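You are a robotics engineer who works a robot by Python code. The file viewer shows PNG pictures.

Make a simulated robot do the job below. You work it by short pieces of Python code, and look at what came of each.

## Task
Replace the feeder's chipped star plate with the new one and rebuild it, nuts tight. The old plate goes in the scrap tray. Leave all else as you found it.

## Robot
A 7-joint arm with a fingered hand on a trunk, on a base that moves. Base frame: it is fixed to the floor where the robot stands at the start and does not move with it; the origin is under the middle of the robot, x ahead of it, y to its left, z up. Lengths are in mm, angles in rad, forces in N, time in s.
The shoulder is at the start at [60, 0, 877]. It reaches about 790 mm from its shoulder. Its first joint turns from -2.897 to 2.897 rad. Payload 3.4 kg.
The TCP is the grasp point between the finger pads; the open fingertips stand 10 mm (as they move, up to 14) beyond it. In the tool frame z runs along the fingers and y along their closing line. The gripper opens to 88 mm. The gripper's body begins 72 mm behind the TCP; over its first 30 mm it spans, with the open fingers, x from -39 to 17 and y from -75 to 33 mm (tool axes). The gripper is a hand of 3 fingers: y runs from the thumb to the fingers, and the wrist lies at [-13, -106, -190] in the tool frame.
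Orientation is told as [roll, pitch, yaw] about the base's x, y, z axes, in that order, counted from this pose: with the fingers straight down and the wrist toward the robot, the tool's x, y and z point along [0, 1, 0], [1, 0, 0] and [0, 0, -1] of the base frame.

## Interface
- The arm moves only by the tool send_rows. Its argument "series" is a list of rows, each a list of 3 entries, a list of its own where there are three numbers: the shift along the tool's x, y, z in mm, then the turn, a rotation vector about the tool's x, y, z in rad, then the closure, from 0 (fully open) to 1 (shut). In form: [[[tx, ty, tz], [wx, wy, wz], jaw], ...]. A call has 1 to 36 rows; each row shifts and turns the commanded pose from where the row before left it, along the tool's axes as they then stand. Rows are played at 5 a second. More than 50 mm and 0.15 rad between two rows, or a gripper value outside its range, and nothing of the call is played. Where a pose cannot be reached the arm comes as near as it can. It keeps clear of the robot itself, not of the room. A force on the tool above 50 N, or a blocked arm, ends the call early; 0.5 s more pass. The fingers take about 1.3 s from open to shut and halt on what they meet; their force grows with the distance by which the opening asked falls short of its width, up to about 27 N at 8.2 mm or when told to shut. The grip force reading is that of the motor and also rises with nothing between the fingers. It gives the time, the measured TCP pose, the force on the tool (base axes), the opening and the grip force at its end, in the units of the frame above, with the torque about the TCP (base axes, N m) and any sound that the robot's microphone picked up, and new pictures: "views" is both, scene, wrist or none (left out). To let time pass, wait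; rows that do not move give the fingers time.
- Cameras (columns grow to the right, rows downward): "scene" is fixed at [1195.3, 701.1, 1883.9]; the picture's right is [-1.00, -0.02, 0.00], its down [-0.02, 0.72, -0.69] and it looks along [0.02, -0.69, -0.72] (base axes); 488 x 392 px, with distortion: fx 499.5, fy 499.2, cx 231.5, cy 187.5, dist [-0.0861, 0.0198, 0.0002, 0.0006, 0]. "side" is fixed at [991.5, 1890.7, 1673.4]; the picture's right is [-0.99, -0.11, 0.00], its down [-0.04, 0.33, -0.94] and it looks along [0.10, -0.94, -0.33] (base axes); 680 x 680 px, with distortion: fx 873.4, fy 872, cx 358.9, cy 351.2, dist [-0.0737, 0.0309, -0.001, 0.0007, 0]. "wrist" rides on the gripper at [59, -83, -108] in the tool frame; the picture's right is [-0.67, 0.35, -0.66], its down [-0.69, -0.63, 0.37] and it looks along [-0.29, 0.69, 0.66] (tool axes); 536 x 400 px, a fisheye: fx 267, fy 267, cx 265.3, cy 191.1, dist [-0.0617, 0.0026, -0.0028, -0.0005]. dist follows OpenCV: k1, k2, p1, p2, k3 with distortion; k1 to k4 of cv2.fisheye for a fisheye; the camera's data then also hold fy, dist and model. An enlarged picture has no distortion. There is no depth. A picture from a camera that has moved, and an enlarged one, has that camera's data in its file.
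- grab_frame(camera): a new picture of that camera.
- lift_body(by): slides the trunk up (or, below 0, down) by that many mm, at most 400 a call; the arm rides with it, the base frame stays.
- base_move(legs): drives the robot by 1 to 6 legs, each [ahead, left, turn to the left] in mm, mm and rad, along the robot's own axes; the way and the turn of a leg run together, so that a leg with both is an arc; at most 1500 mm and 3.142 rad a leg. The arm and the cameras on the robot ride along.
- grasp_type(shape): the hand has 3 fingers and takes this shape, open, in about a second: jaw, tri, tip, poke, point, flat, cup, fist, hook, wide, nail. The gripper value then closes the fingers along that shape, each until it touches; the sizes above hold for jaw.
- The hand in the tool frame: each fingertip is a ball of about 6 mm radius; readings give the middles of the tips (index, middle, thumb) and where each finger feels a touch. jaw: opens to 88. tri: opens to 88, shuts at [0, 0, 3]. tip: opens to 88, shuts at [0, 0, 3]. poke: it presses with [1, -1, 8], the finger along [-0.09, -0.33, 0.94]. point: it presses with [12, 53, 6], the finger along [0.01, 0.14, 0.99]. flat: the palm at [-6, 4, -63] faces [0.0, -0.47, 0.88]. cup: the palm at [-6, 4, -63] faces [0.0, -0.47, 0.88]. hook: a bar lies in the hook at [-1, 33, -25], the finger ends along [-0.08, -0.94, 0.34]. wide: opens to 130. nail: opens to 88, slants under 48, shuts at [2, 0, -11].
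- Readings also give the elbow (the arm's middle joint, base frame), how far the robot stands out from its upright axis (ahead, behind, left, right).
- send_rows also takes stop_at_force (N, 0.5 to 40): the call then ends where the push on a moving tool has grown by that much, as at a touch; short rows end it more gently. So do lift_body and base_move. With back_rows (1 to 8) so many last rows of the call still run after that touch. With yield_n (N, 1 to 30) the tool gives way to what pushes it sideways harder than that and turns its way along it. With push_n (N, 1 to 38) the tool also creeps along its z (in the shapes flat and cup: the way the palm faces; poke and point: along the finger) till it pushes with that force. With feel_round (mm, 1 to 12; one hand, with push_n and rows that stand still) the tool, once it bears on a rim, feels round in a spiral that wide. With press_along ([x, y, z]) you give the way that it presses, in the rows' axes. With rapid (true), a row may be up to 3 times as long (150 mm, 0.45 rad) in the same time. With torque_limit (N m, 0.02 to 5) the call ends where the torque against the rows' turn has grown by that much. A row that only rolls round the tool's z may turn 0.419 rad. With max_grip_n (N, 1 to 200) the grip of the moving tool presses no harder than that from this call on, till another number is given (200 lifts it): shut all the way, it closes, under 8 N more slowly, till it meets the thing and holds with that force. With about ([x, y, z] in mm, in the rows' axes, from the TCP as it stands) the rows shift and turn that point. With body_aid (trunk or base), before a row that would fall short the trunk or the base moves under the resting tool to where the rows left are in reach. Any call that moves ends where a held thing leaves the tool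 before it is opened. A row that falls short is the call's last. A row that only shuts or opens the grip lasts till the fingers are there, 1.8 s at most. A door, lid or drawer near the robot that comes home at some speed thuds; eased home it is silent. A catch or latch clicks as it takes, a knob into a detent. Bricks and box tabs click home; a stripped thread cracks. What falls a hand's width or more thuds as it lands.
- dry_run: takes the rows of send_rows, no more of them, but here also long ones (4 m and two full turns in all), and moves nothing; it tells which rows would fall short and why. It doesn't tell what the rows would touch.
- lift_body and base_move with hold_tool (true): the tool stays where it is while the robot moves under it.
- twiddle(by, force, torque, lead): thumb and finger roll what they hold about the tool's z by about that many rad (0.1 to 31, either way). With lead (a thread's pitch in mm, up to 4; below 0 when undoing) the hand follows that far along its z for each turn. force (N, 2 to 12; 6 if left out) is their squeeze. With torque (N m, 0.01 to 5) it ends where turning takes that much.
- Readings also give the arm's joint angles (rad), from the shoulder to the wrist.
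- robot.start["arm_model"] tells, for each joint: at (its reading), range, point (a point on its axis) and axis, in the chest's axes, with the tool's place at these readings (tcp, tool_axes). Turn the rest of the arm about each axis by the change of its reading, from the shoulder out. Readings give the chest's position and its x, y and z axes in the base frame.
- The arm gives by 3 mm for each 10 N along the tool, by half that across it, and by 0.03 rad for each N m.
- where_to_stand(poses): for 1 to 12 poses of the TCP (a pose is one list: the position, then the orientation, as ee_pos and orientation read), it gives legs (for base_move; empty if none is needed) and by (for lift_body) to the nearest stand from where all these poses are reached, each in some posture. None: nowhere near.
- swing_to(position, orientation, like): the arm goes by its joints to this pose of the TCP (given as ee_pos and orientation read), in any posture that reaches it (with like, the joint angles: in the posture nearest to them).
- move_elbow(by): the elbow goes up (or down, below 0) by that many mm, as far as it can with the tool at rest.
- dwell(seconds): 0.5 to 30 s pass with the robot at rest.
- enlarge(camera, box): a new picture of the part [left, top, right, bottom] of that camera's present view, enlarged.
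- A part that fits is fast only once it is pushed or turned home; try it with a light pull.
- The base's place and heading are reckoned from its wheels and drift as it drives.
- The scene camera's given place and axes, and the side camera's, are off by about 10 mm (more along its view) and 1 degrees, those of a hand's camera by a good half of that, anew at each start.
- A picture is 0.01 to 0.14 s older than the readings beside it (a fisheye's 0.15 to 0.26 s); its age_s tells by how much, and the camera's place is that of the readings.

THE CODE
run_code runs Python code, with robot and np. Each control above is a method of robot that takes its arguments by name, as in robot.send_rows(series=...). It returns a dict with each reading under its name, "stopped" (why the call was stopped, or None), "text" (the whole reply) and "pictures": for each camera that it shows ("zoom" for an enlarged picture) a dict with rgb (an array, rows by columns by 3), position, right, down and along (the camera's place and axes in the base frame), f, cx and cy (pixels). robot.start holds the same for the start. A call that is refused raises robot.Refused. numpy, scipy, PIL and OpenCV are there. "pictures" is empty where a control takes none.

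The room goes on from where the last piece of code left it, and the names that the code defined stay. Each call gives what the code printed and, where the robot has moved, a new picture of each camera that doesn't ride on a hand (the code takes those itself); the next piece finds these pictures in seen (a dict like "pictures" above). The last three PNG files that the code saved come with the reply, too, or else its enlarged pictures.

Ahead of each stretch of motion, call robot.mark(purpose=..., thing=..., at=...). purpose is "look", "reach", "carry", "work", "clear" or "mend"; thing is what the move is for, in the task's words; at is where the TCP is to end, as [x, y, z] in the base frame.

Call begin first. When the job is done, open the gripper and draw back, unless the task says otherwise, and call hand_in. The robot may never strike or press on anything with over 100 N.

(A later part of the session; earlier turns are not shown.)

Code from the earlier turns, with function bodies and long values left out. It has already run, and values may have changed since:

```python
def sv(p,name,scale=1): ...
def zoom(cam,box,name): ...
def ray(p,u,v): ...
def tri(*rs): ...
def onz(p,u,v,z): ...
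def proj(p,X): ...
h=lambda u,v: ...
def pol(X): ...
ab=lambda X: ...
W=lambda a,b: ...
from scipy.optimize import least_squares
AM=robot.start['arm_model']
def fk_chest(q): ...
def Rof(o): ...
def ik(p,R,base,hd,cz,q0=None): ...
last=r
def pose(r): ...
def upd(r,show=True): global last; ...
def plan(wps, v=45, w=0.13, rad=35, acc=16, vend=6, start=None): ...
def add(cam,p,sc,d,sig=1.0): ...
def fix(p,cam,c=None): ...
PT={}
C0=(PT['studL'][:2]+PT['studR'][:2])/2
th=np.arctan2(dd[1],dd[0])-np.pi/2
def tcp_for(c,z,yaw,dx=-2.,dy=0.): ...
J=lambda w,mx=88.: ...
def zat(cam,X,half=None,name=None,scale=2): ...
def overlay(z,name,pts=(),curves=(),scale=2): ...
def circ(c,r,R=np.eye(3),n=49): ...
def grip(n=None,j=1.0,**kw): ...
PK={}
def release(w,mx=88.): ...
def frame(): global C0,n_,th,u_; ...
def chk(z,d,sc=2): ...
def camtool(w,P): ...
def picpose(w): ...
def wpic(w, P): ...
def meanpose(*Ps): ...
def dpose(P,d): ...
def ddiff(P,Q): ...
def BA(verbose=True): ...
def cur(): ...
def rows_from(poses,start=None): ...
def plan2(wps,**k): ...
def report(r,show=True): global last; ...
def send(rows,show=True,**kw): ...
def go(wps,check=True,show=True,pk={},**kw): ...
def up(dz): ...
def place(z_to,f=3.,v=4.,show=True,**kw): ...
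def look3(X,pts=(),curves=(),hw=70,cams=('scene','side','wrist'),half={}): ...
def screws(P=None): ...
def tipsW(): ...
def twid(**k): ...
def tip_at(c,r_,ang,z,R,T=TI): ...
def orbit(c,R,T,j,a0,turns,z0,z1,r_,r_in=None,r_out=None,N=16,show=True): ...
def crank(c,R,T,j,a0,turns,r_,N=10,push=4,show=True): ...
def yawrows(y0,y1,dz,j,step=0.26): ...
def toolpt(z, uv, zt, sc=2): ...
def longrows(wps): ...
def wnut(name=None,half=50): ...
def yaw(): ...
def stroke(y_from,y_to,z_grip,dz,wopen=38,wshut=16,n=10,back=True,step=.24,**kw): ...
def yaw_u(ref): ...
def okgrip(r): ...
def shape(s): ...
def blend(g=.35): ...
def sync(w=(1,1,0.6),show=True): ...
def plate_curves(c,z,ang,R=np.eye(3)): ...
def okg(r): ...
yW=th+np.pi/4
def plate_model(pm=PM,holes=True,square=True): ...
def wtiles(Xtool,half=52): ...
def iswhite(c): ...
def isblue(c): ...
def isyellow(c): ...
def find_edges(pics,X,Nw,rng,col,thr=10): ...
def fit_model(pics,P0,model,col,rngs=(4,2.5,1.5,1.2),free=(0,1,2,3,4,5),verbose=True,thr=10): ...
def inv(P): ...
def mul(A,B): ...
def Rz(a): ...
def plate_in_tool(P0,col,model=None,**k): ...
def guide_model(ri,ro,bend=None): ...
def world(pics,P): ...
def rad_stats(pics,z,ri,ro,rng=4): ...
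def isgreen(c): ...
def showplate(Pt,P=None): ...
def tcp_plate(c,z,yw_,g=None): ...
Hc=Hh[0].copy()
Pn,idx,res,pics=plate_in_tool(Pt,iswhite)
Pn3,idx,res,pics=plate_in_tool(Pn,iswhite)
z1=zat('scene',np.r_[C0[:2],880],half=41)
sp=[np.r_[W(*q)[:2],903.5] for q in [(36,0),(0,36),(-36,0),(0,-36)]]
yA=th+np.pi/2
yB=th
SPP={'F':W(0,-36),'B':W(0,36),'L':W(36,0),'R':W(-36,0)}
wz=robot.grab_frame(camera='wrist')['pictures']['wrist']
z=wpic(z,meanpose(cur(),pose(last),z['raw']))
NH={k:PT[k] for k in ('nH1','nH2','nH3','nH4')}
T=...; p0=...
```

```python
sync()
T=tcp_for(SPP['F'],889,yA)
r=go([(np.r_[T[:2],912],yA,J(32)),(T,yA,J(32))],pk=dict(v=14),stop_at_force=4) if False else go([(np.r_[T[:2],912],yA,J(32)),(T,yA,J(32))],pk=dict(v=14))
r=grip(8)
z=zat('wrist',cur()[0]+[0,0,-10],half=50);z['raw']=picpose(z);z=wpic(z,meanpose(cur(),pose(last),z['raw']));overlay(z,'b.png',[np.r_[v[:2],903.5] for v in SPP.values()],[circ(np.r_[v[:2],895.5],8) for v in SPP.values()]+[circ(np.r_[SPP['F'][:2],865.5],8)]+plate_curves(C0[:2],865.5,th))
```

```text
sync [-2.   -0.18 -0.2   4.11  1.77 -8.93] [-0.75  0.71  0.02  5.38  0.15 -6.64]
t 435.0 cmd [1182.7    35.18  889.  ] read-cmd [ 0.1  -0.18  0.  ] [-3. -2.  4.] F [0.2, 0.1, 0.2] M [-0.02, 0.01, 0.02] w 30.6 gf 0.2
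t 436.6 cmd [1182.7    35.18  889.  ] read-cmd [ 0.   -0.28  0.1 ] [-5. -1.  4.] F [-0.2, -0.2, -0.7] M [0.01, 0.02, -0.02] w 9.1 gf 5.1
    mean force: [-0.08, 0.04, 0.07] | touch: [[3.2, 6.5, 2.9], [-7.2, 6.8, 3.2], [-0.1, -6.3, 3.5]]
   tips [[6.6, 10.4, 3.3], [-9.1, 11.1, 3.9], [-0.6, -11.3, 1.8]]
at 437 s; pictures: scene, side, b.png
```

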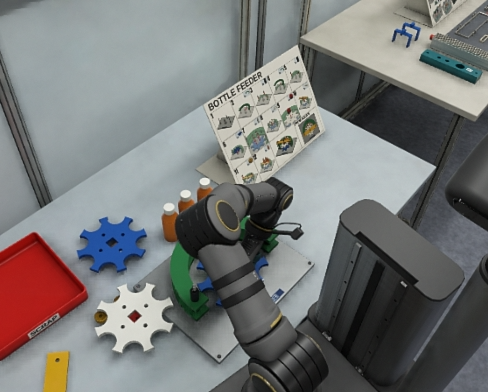

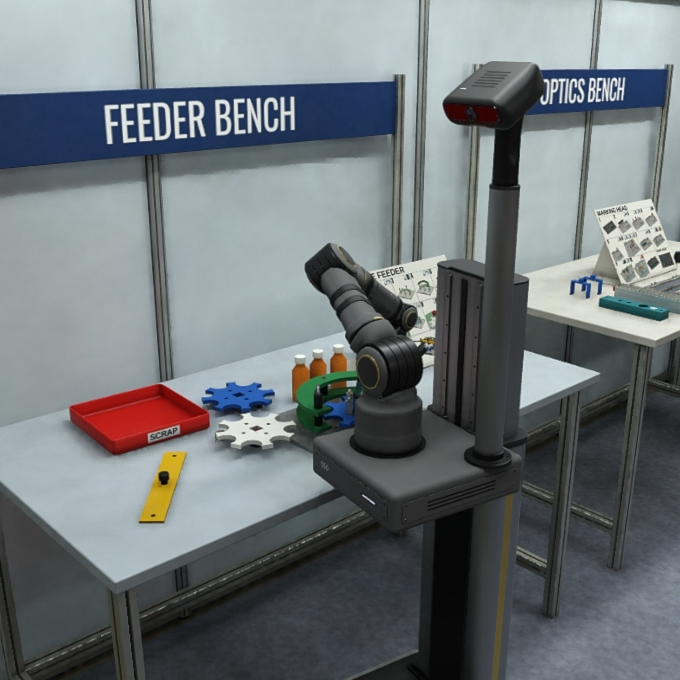

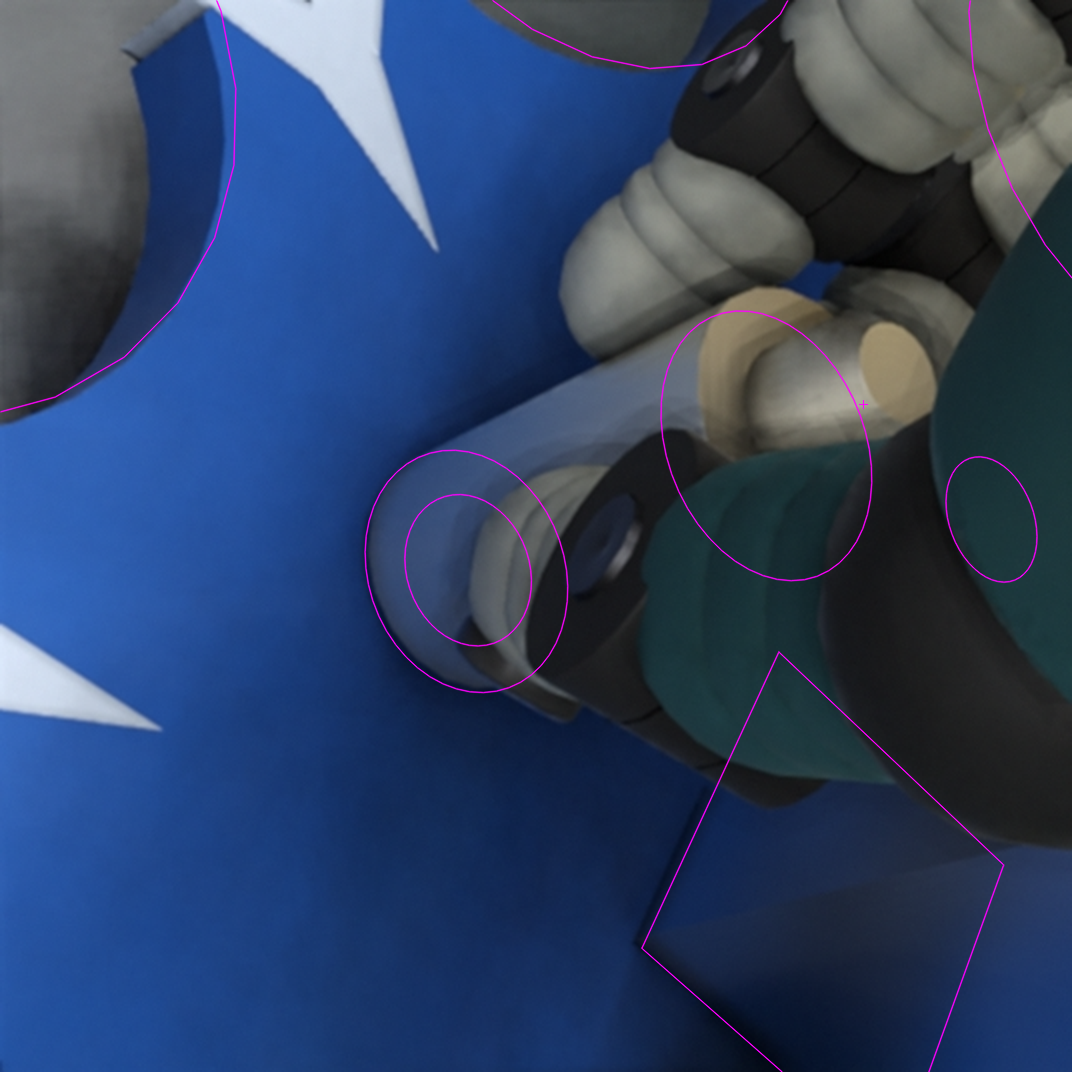

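```python
yP=0.05
T=tcp_for(NH['nH3'],869.5,yP);p0=cur()[0]
robot.mark(purpose='carry',thing='front spacer',at=[float(x) for x in T])
r=go([(np.r_[p0[:2],903],yA,1.0)],pk=dict(v=5))
assert r['gripper_width']>6
r=go([(np.r_[p0[:2],975],yA,1.0),(np.r_[T[:2],965],yP,1.0),(np.r_[T[:2],887],yP,1.0)],pk=dict(rad=30,v=40))
NP0=(np.r_[np.mean(list(NH.values()),0)],Rz(np.arctan2(*(NH['nH1']-NH['nH3'])[[1,0]])))
print(NP0[0],np.degrees(np.arctan2(NP0[1][1,0],NP0[1][0,0])))
Pb,idx,res,pics=plate_in_tool(mul(inv(cur()),NP0),isblue);Pbw=showplate(Pb)
z=zat('wrist',cur()[0]+[0,0,-22],half=50);z['raw']=picpose(z);z=wpic(z,cur());overlay(z,'b.png',[],plate_curves(Pbw[0][:2],Pbw[0][2],np.arctan2(Pbw[1][1,0],Pbw[1][0,0])))
z2=zat('side',cur()[0]+[0,0,-22],half=40,name='a.png',scale=1)
z1=zat('scene',cur()[0]+[0,0,-22],half=41,name='c.png',scale=2)
```

```text
t 437.6 cmd [1182.7    35.18  903.  ] read-cmd [ 0.7  -0.28 -1.2 ] [-5. -1.  4.] F [0.7, 0.5, 0.5] M [0.03, 0.0, -0.02] w 8.4 gf 5.9
    touch: [[2.0, 7.4, 3.5], [-6.5, 6.9, 2.5], [-0.8, -6.7, 3.1]]
t 440.9 cmd [1503.97  -56.45  887.  ] read-cmd [ 2.13  0.35 -0.3 ] [-1. -4. -0.] F [-1.5, -0.1, -1.0] M [0.0, -0.04, 0.01] w 8.9 gf 5.6
    touch: [[2.2, 7.2, 2.6], [-6.9, 6.7, 3.3], [-1.1, -6.6, 2.9]]
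[1531.27  -82.03  846.3 ] -40.97317149110902
fit n 362 med|r| 0.119 inl 0.91
in tool [-28.08  24.81  42.12] normal [ -0.11   0.44 -57.3 ] | world [1530.16  -83.26  844.88] ab [131.84 304.6 ] tilt deg [ 0.45 -0.08] yaw-th deg -1.09
at 441 s; pictures: scene, side, b.png, a.png, c.png
```

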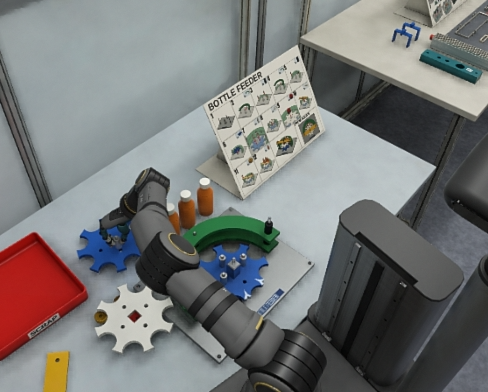

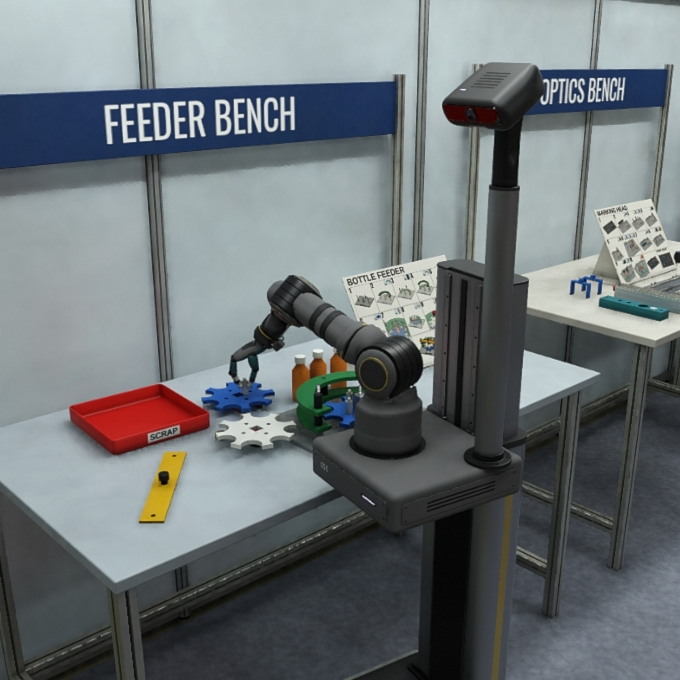

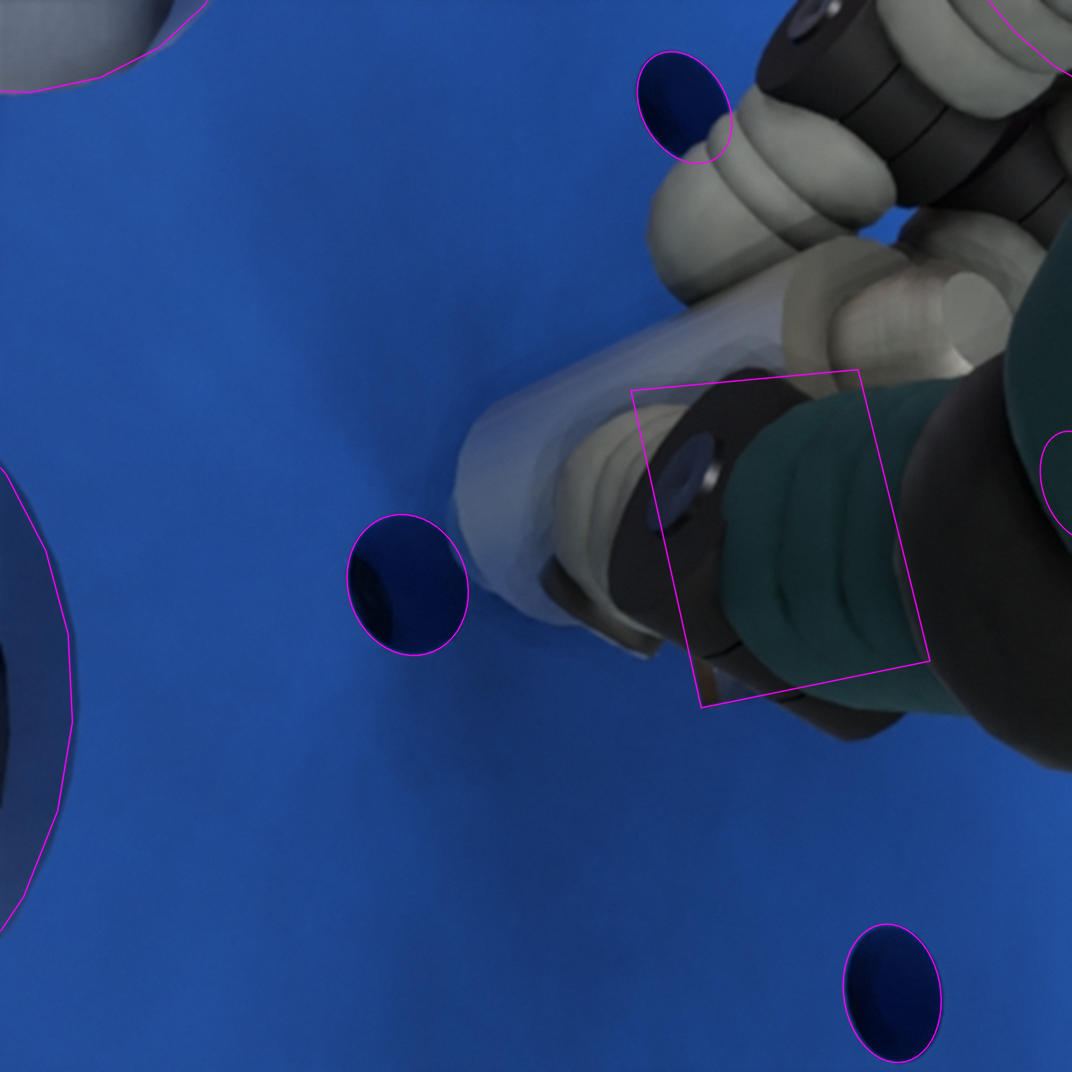

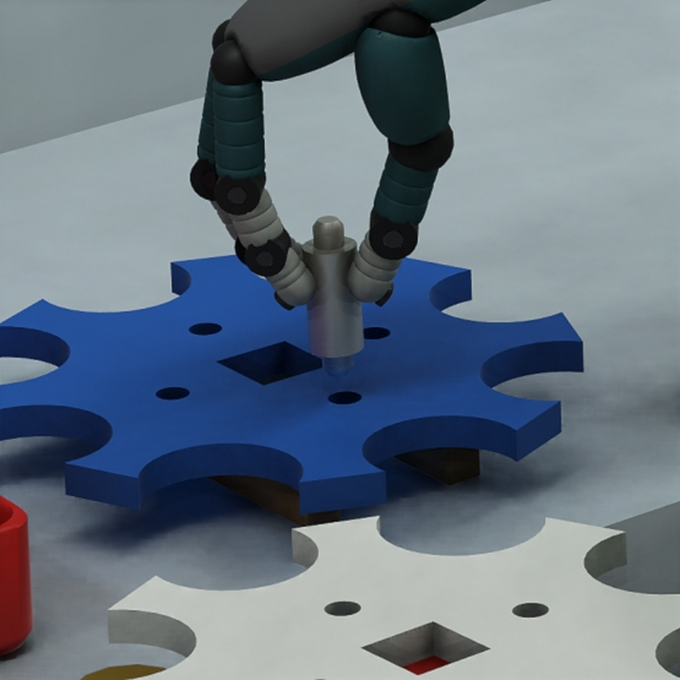

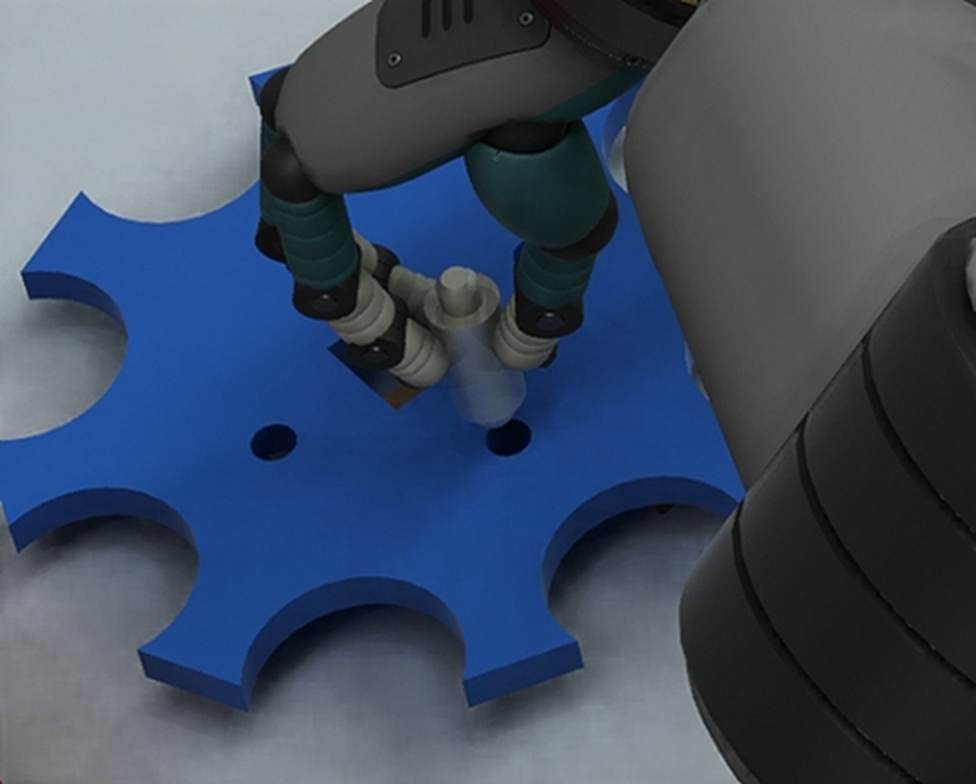

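```python
from scipy.ndimage import map_coordinates, gaussian_filter
ID=(np.zeros(3),np.eye(3))
def spacer_in_tool(zb=23.5,guess=(-2,0),top=None,name='b.png',holes=None):
    # wrist picture in the tool frame
    z=zat('wrist',cur()[0]+[0,0,-16],half=42);z['raw']=picpose(z);z=wpic(z,ID);zz=fix(z,'wrist')
    im=np.asarray(z['rgb']).astype(float);ch=gaussian_filter(im[...,0]/(im[...,2]+10),1.0)
    B=np.array([guess[0],guess[1],zb]);cam=np.array(zz['position']);a0=np.arctan2(cam[1],cam[0])
    angs=a0+np.radians(np.linspace(-25,85,23))
    for rng in (3.5,1.5):
        pts=[]
        for a in angs:
            s=np.linspace(-rng,rng,61);X=B+np.outer(8+s,[np.cos(a),np.sin(a),0]);uv=proj(zz,X)
            v=map_coordinates(ch,[uv[:,1],uv[:,0]],order=1);g=-np.gradient(v);i=np.argmax(g)
            if 2<i<58: pts.append(X[i,:2])
        pts=np.array(pts);s_=least_squares(lambda c:np.linalg.norm(pts-c,axis=1)-8,B[:2],loss='cauchy',f_scale=.2);B[:2]=s_.x
    print('bottom',B,'n',len(pts),'med',np.median(np.abs(s_.fun)).round(2))
    overlay(z,name,[np.r_[q,zb] for q in pts],[circ(B,8)]+([circ(hh,5) for hh in holes] if holes is not None else []))
    return B,z
hl=[Pb[0]+Pb[1]@np.array([36*np.cos(k*np.pi/2),36*np.sin(k*np.pi/2),0]) for k in range(4)];print(np.array(hl))
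B,zS=spacer_in_tool(holes=hl)
print('top',onz(fix(wpic(z,ID),'wrist'),*h(976,319),-14.5) if False else '')
```

```text
[[-53.01  50.79  42.36]
 [ -2.11  49.74  42.26]
 [ -3.16  -1.16  41.87]
 [-54.06  -0.11  41.97]]
bottom [-2.46 -0.53 23.5 ] n 23 med 0.05
top
at 441 s; pictures: b.png
```

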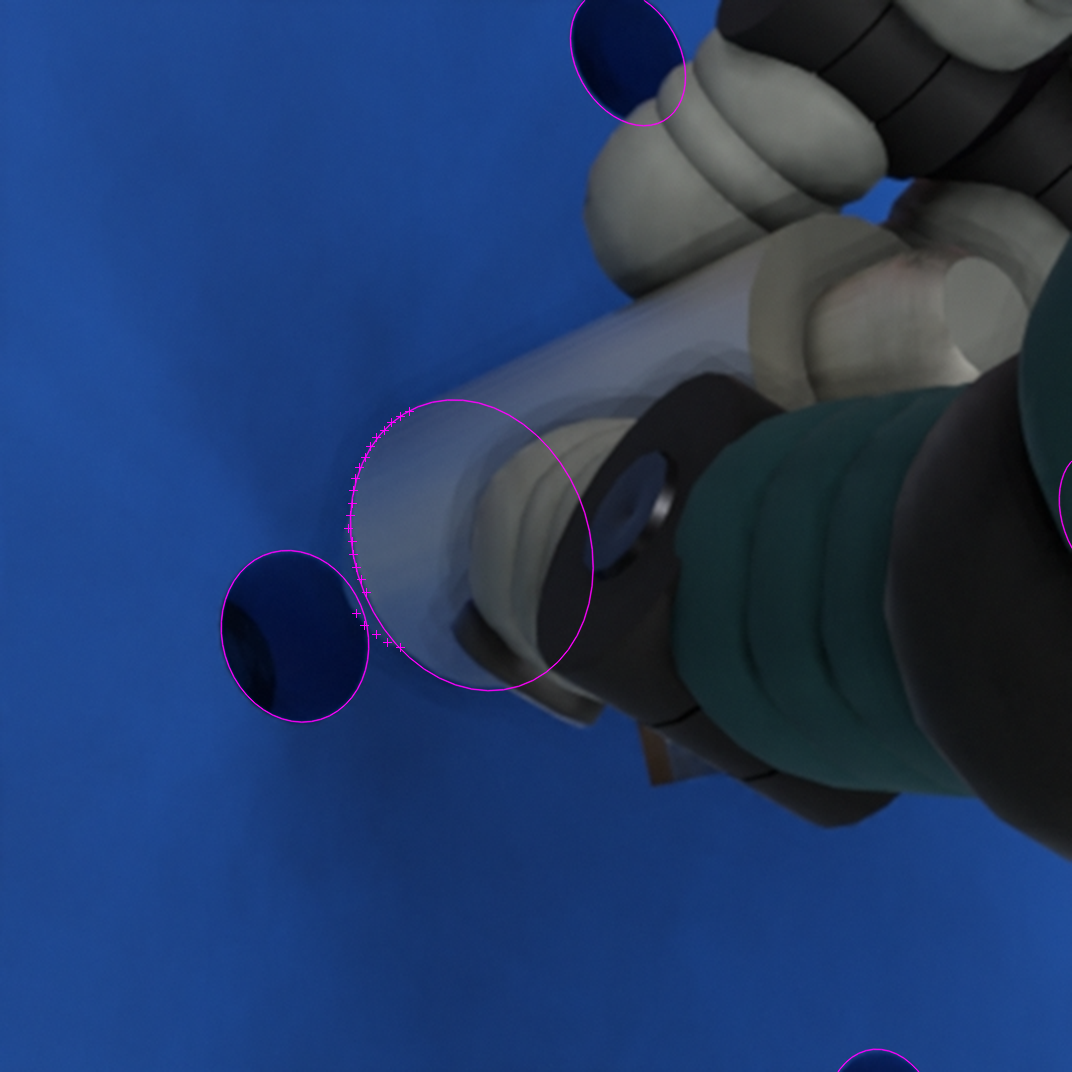

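```python
zzS=fix(zS,'wrist');Tp=onz(zzS,*h(986,315),-14.5);print('top',Tp);dv=(B-Tp)/np.linalg.norm(B-Tp);tip=B+8*dv;print('dir deg',dv*57.3,'tip',tip)
P=cur();w=lambda X:P[0]+P[1]@X
z2=zat('side',cur()[0]+[0,0,-22],half=20)
print(proj(fix(z2,'side'),np.array([w(Tp),w(B),w(tip),w(hl[2]),w(hl[1])]))*2)
overlay(z2,'a.png',[w(Tp),w(tip)],[circ(w(B),8),circ(w(hl[2]),5),circ(w(hl[1]),5),circ(w(hl[3]),5)],scale=2)
```

```text
top [ -3.63   2.44 -14.5 ]
dir deg [ 1.76 -4.46 57.1 ] tip [-2.21 -1.15 31.47]
[[645.07 261.88]
 [694.09 690.94]
 [704.31 780.39]
 [711.01 890.71]
 [111.07 880.1 ]]
at 441 s; pictures: a.png
```

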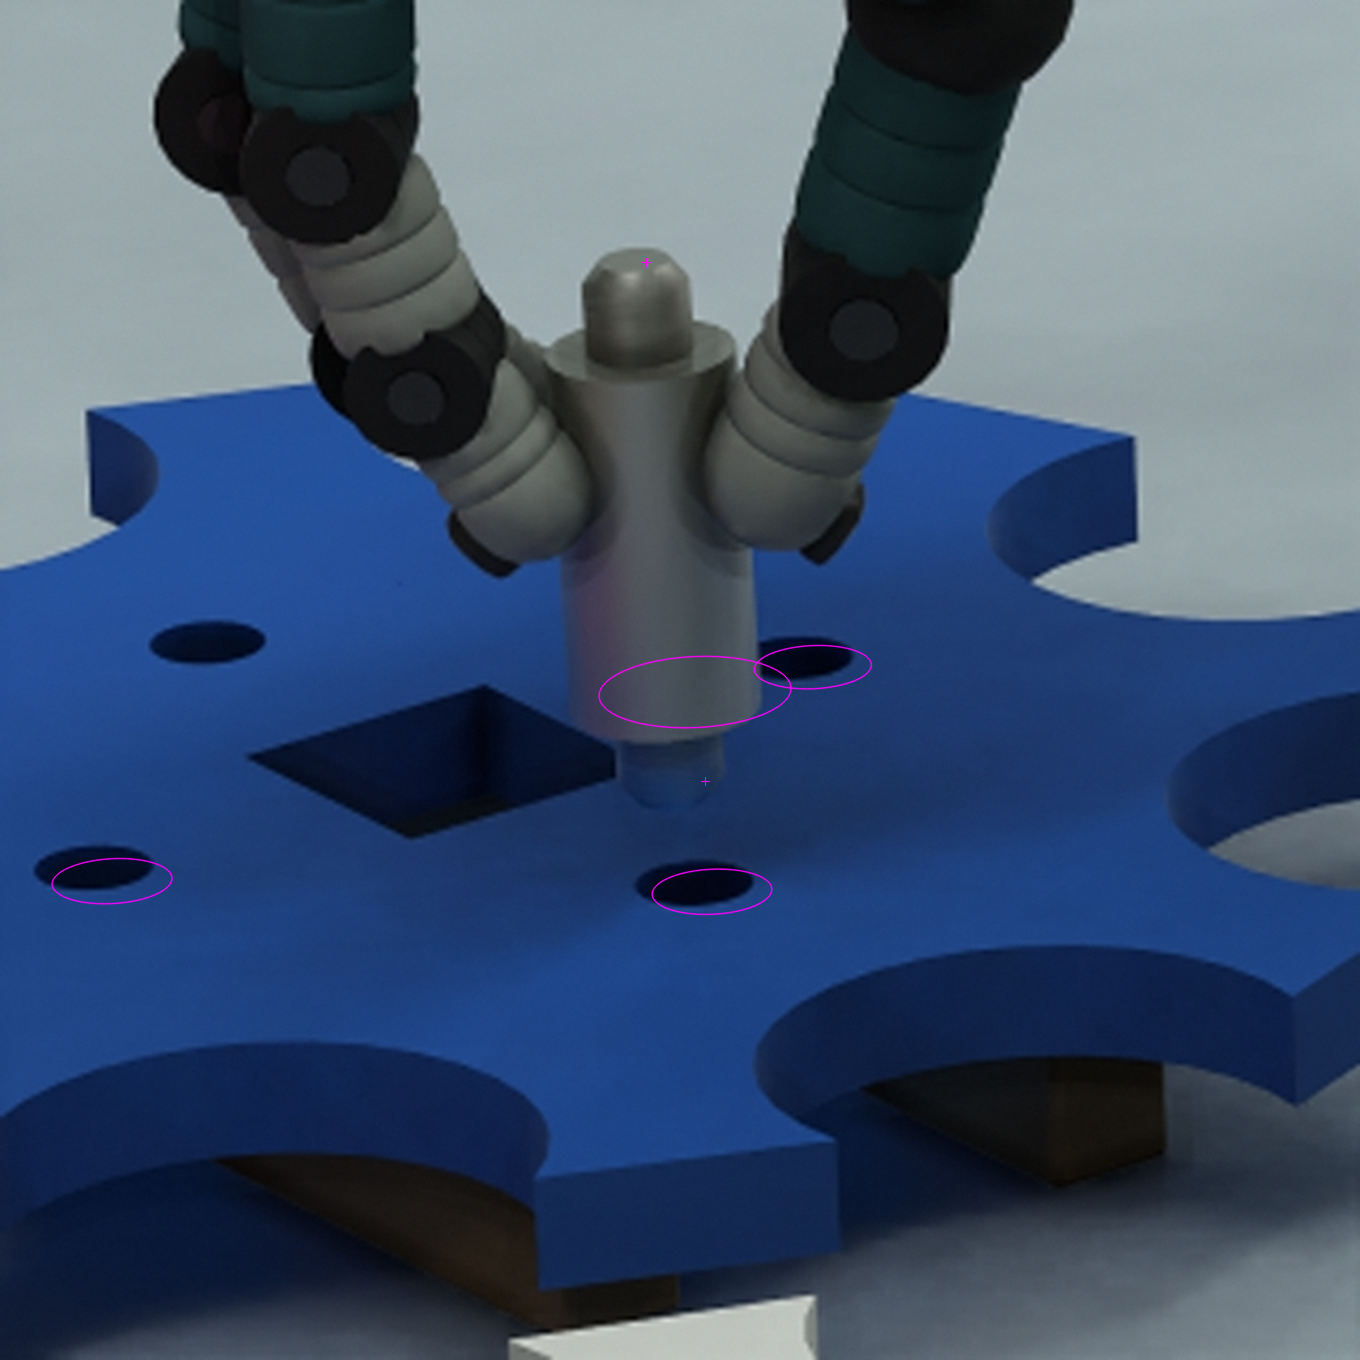

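```python
p,R=cur();q=p+R@np.array([0,-1.6,0])
r=send(rows_from([(np.r_[q[:2],z_],R,1.0) for z_ in (884,881,878,875,872,869.8)]),stop_at_force=2)
z2=zat('side',cur()[0]+[0,0,-12],half=20,name='a.png',scale=1)
Pb2,idx,res,pics=plate_in_tool(mul(inv(cur()),Pbw),isblue);Pbw2=showplate(Pb2)
```

```text
t 442.6 cmd [1502.37  -56.53  869.8 ] read-cmd [2.13 0.23 1.4 ] [-4. -6.  3.] F [-0.8, 0.0, 1.2] M [0.0, -0.01, 0.0] w 8.9 gf 5.8
    touch: [[1.7, 6.5, 2.8], [-7.0, 7.3, 3.3], [-0.8, -7.2, 1.8]]
fit n 300 med|r| 0.116 inl 0.94
in tool [-27.74  26.26  25.85] normal [ -0.12   0.47 -57.3 ] | world [1529.99  -82.92  843.95] ab [131.99 304.26] tilt deg [ 0.47 -0.09] yaw-th deg -1.09
at 443 s; pictures: scene, side, a.png
```

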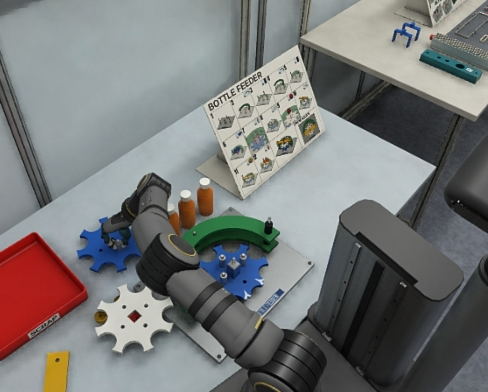

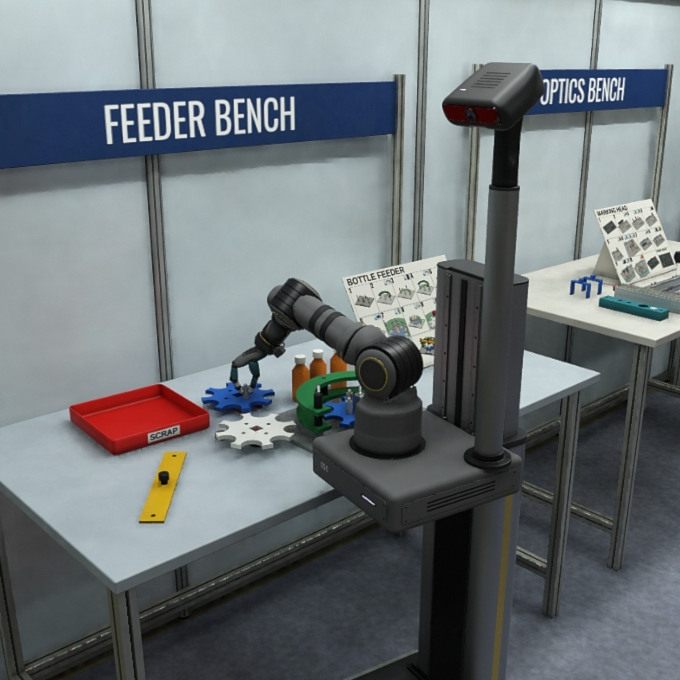

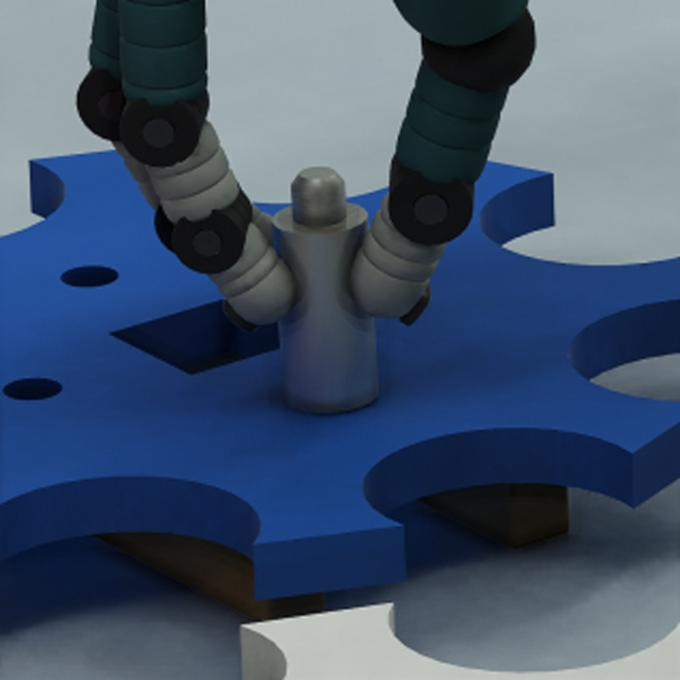

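```python
GS=np.array([-2.8,1.2])
OP0=(np.r_[C0[:2],865.0],Rz(th))
def holes_of(P): return [P[0]+P[1]@np.array([36*np.cos(k*np.pi/2),36*np.sin(k*np.pi/2),0]) for k in range(4)]
def over_spacer(key,y,prev):
    T=tcp_plate(SPP[key],889,y,GS);p0=cur()[0];y0=yaw()
    robot.mark(purpose='clear',thing=prev,at=[float(x) for x in up(40)])
    release(30)
    robot.mark(purpose='reach',thing={'F':'front','B':'back','L':'left','R':'right'}[key]+' spacer',at=[float(x) for x in T])
    r=go([(np.r_[p0[:2],900],y0,J(32)),(np.r_[p0[:2],960],y0,J(32)),(np.r_[T[:2],965],y,J(32)),(np.r_[T[:2],928],y,J(32))],pk=dict(rad=30,v=42))
    Po,idx,res,pics=plate_in_tool(mul(inv(cur()),OP0),isblue);Pow=showplate(Po)
    hs=holes_of(Pow);hh=min(hs,key=lambda q:np.linalg.norm(q[:2]-SPP[key][:2]))
    z=zat('wrist',hh+[0,0,25],half=50);z['raw']=picpose(z);z=wpic(z,cur());overlay(z,'b.png',[q+[0,0,39] for q in hs],[circ(q+[0,0,31],8) for q in hs]+plate_curves(Pow[0][:2],Pow[0][2],np.arctan2(Pow[1][1,0],Pow[1][0,0])))
    return hh
print(yaw())
hh=over_spacer('B',yA,'front spacer');print(hh,ab(hh))
z2=zat('side',NP0[0]+[0,0,15],half=36,name='a.png',scale=1)
```

```text
0.05000000000000003
t 446.9 cmd [1236.57  -11.38  928.  ] read-cmd [ 0.13  0.18 -0.8 ] [-1.  3.  4.] F [-0.2, -0.5, 0.3] M [0.01, 0.0, 0.0] w 30.0 gf 0.1
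fit n 416 med|r| 0.128 inl 0.92
in tool [32.6   1.93 64.71] normal [  0.22  -0.11 -57.3 ] | world [1212.79   11.    863.29] ab [0.73 0.6 ] tilt deg [-0.24  0.06] yaw-th deg 0.58
[1240.66  -11.8   863.43] [ 1.1 36.6]
at 447 s; pictures: scene, side, b.png, a.png
```

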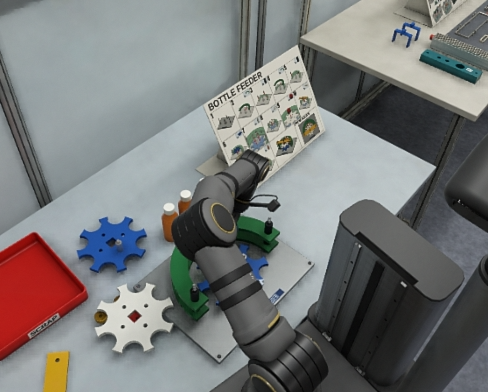

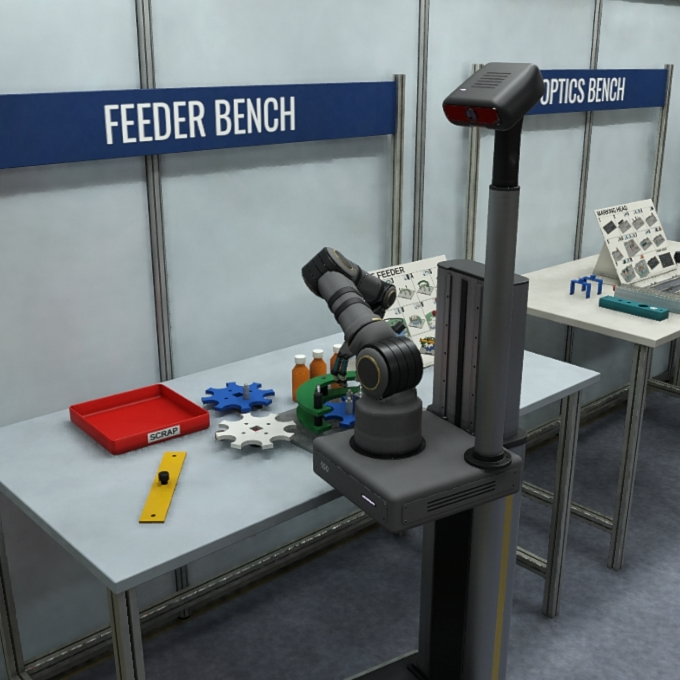

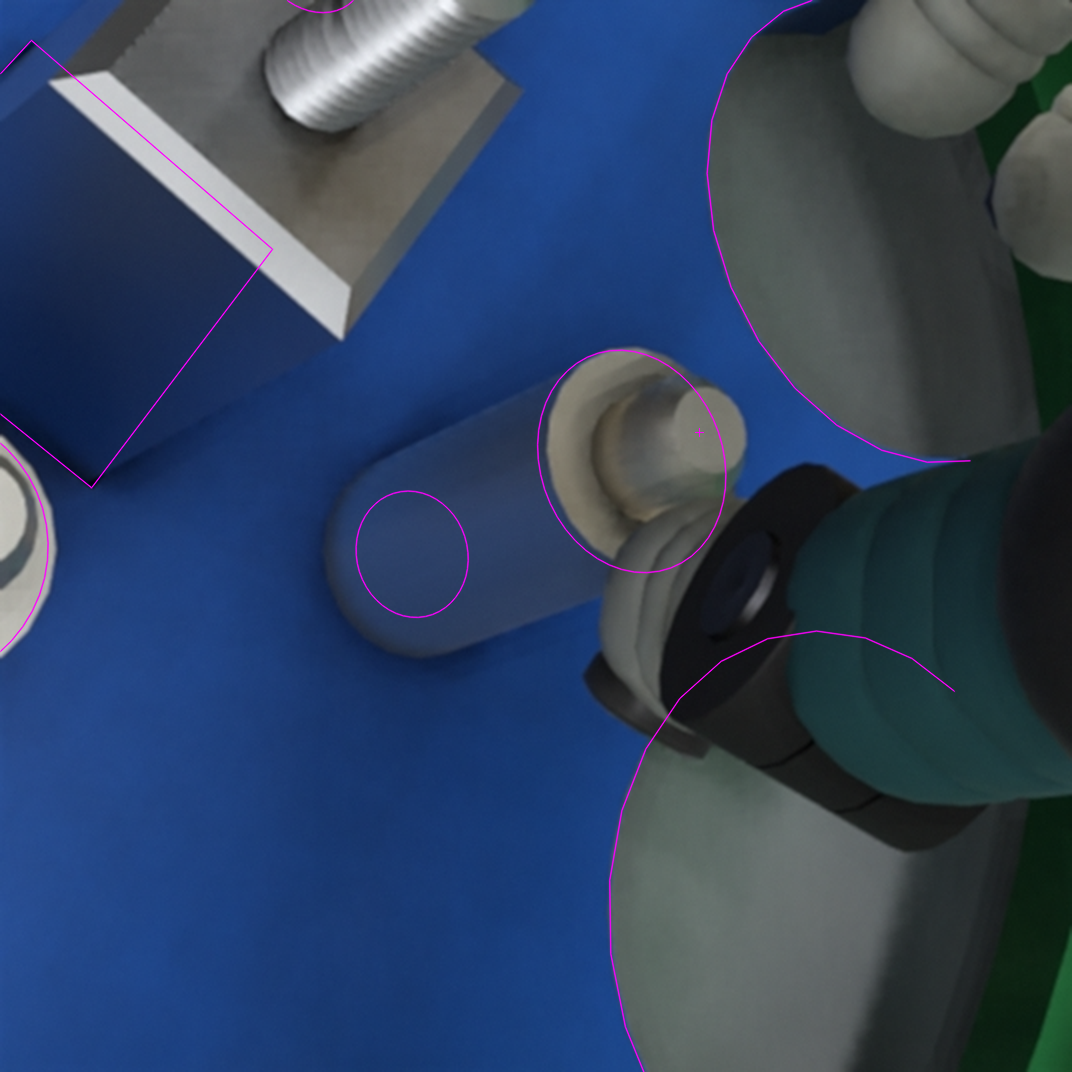

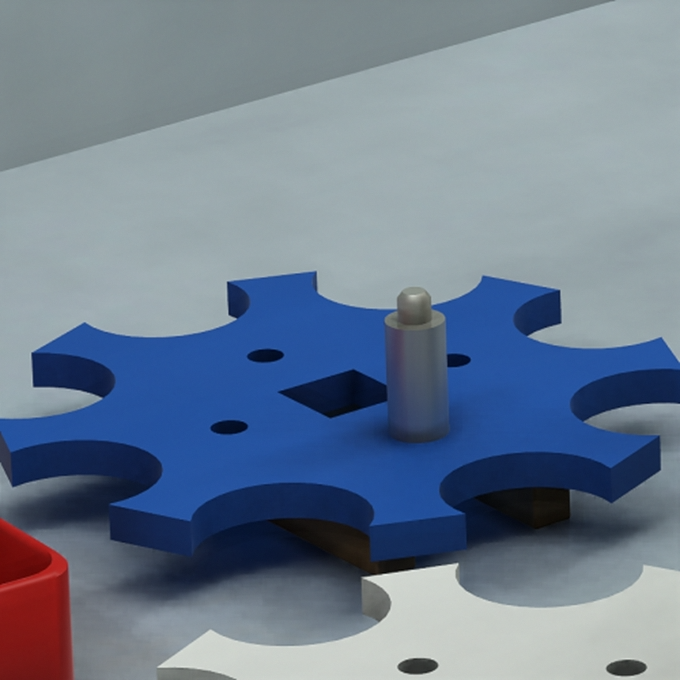

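```python
GS=np.array([-3.0,1.6]);NM={'F':'front','B':'back','L':'left','R':'right'}
def take_spacer(key,hh,y,hole,yP):
    T=tcp_plate(hh,hh[2]+25.5,y,GS)
    r=go([(np.r_[T[:2],912],y,J(32)),(T,y,J(32))],pk=dict(v=14))
    r=grip(8);assert 5<r['gripper_width']<14
    T=tcp_plate(hole,870,yP,GS);p0=cur()[0]
    robot.mark(purpose='carry',thing=NM[key]+' spacer',at=[float(x) for x in T])
    r=go([(np.r_[p0[:2],903],y,1.0)],pk=dict(v=5));assert r['gripper_width']>6
    r=go([(np.r_[p0[:2],975],y,1.0),(np.r_[T[:2],965],yP,1.0),(np.r_[T[:2],885],yP,1.0)],pk=dict(rad=30,v=40))
    return look_spacer(hole)
def look_spacer(hole):
    Pb,idx,res,pics=plate_in_tool(mul(inv(cur()),Pbw),isblue);showplate(Pb)
    hl=holes_of(Pb);ht=min(hl,key=lambda q:np.linalg.norm(q[:2]));print('hole in tool',ht)
    B,zS=spacer_in_tool(zb=25.5,guess=GS,holes=hl)
    P=cur();w=lambda X:P[0]+P[1]@X
    z2=zat('side',cur()[0]+[0,0,-22],half=20)
    print('side px pred bottom,hole',proj(fix(z2,'side'),np.array([w(B),w(ht)]))*2)
    overlay(z2,'a.png',[],[circ(w(B),8)]+[circ(w(q),5) for q in hl],scale=2)
    return ht,B,zS
NHw=holes_of(Pbw);print([ab(q) for q in NHw])
hole=min(NHw,key=lambda q:np.linalg.norm(q[:2]-NH['nH4'][:2]))
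ht,B,zS=take_spacer('B',hh,yA,hole,-0.05)
```

```text
[array([131.16, 340.6 ]), array([167.83, 305.28]), array([132.52, 268.61]), array([ 95.84, 303.92])]
t 448.1 cmd [1237.33  -11.1   888.93] read-cmd [2.37 1.6  1.47] [-2.  2.  4.] F [0.1, 0.9, 0.3] M [0.03, -0.01, 0.01] w 30.0 gf 0.0
t 449.5 cmd [1237.33  -11.1   888.93] read-cmd [2.17 1.6  1.47] [-2.  2.  4.] F [0.6, 0.2, 0.0] M [0.0, -0.01, 0.02] w 7.4 gf 5.7
    mean force: [0.16, -0.01, 0.12] | touch: [[3.3, 5.7, 3.4], [-7.1, 7.4, 4.1], [-1.3, -7.0, 3.5]]
   tips [[6.1, 9.6, 3.0], [-9.0, 9.0, 4.0], [0.3, -11.9, 2.9]]
t 450.6 cmd [1237.33  -11.1   903.  ] read-cmd [ 0.97  1.   -0.1 ] [-2.  2.  4.] F [0.3, -0.6, -0.3] M [0.01, -0.01, 0.01] w 7.8 gf 5.6
    touch: [[3.4, 6.4, 2.8], [-6.6, 7.3, 3.9], [-1.7, -7.1, 2.7]]
t 454.0 cmd [1552.31  -52.99  885.  ] read-cmd [2.39 1.09 1.5 ] [-0. -1.  3.] F [0.3, 0.0, -0.7] M [-0.02, -0.03, -0.02] w 7.9 gf 6.1
    touch: [[2.1, 6.0, 3.5], [-7.8, 7.0, 4.0], [-1.4, -8.0, 2.5]]
fit n 479 med|r| 0.119 inl 0.93
in tool [-31.2  -21.06  41.49] normal [ -0.04   0.17 -57.3 ] | world [1529.71  -83.1   843.51] ab [131.67 304.16] tilt deg [ 0.16 -0.05] yaw-th deg -1.11
hole in tool [-2.88  1.16 41.54]
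bottom [-3.23  0.8  25.5 ] n 23 med 0.15
side px pred bottom,hole [[677.77 716.  ]
 [680.75 893.86]]
at 454 s; pictures: scene, side, b.png, a.png
```

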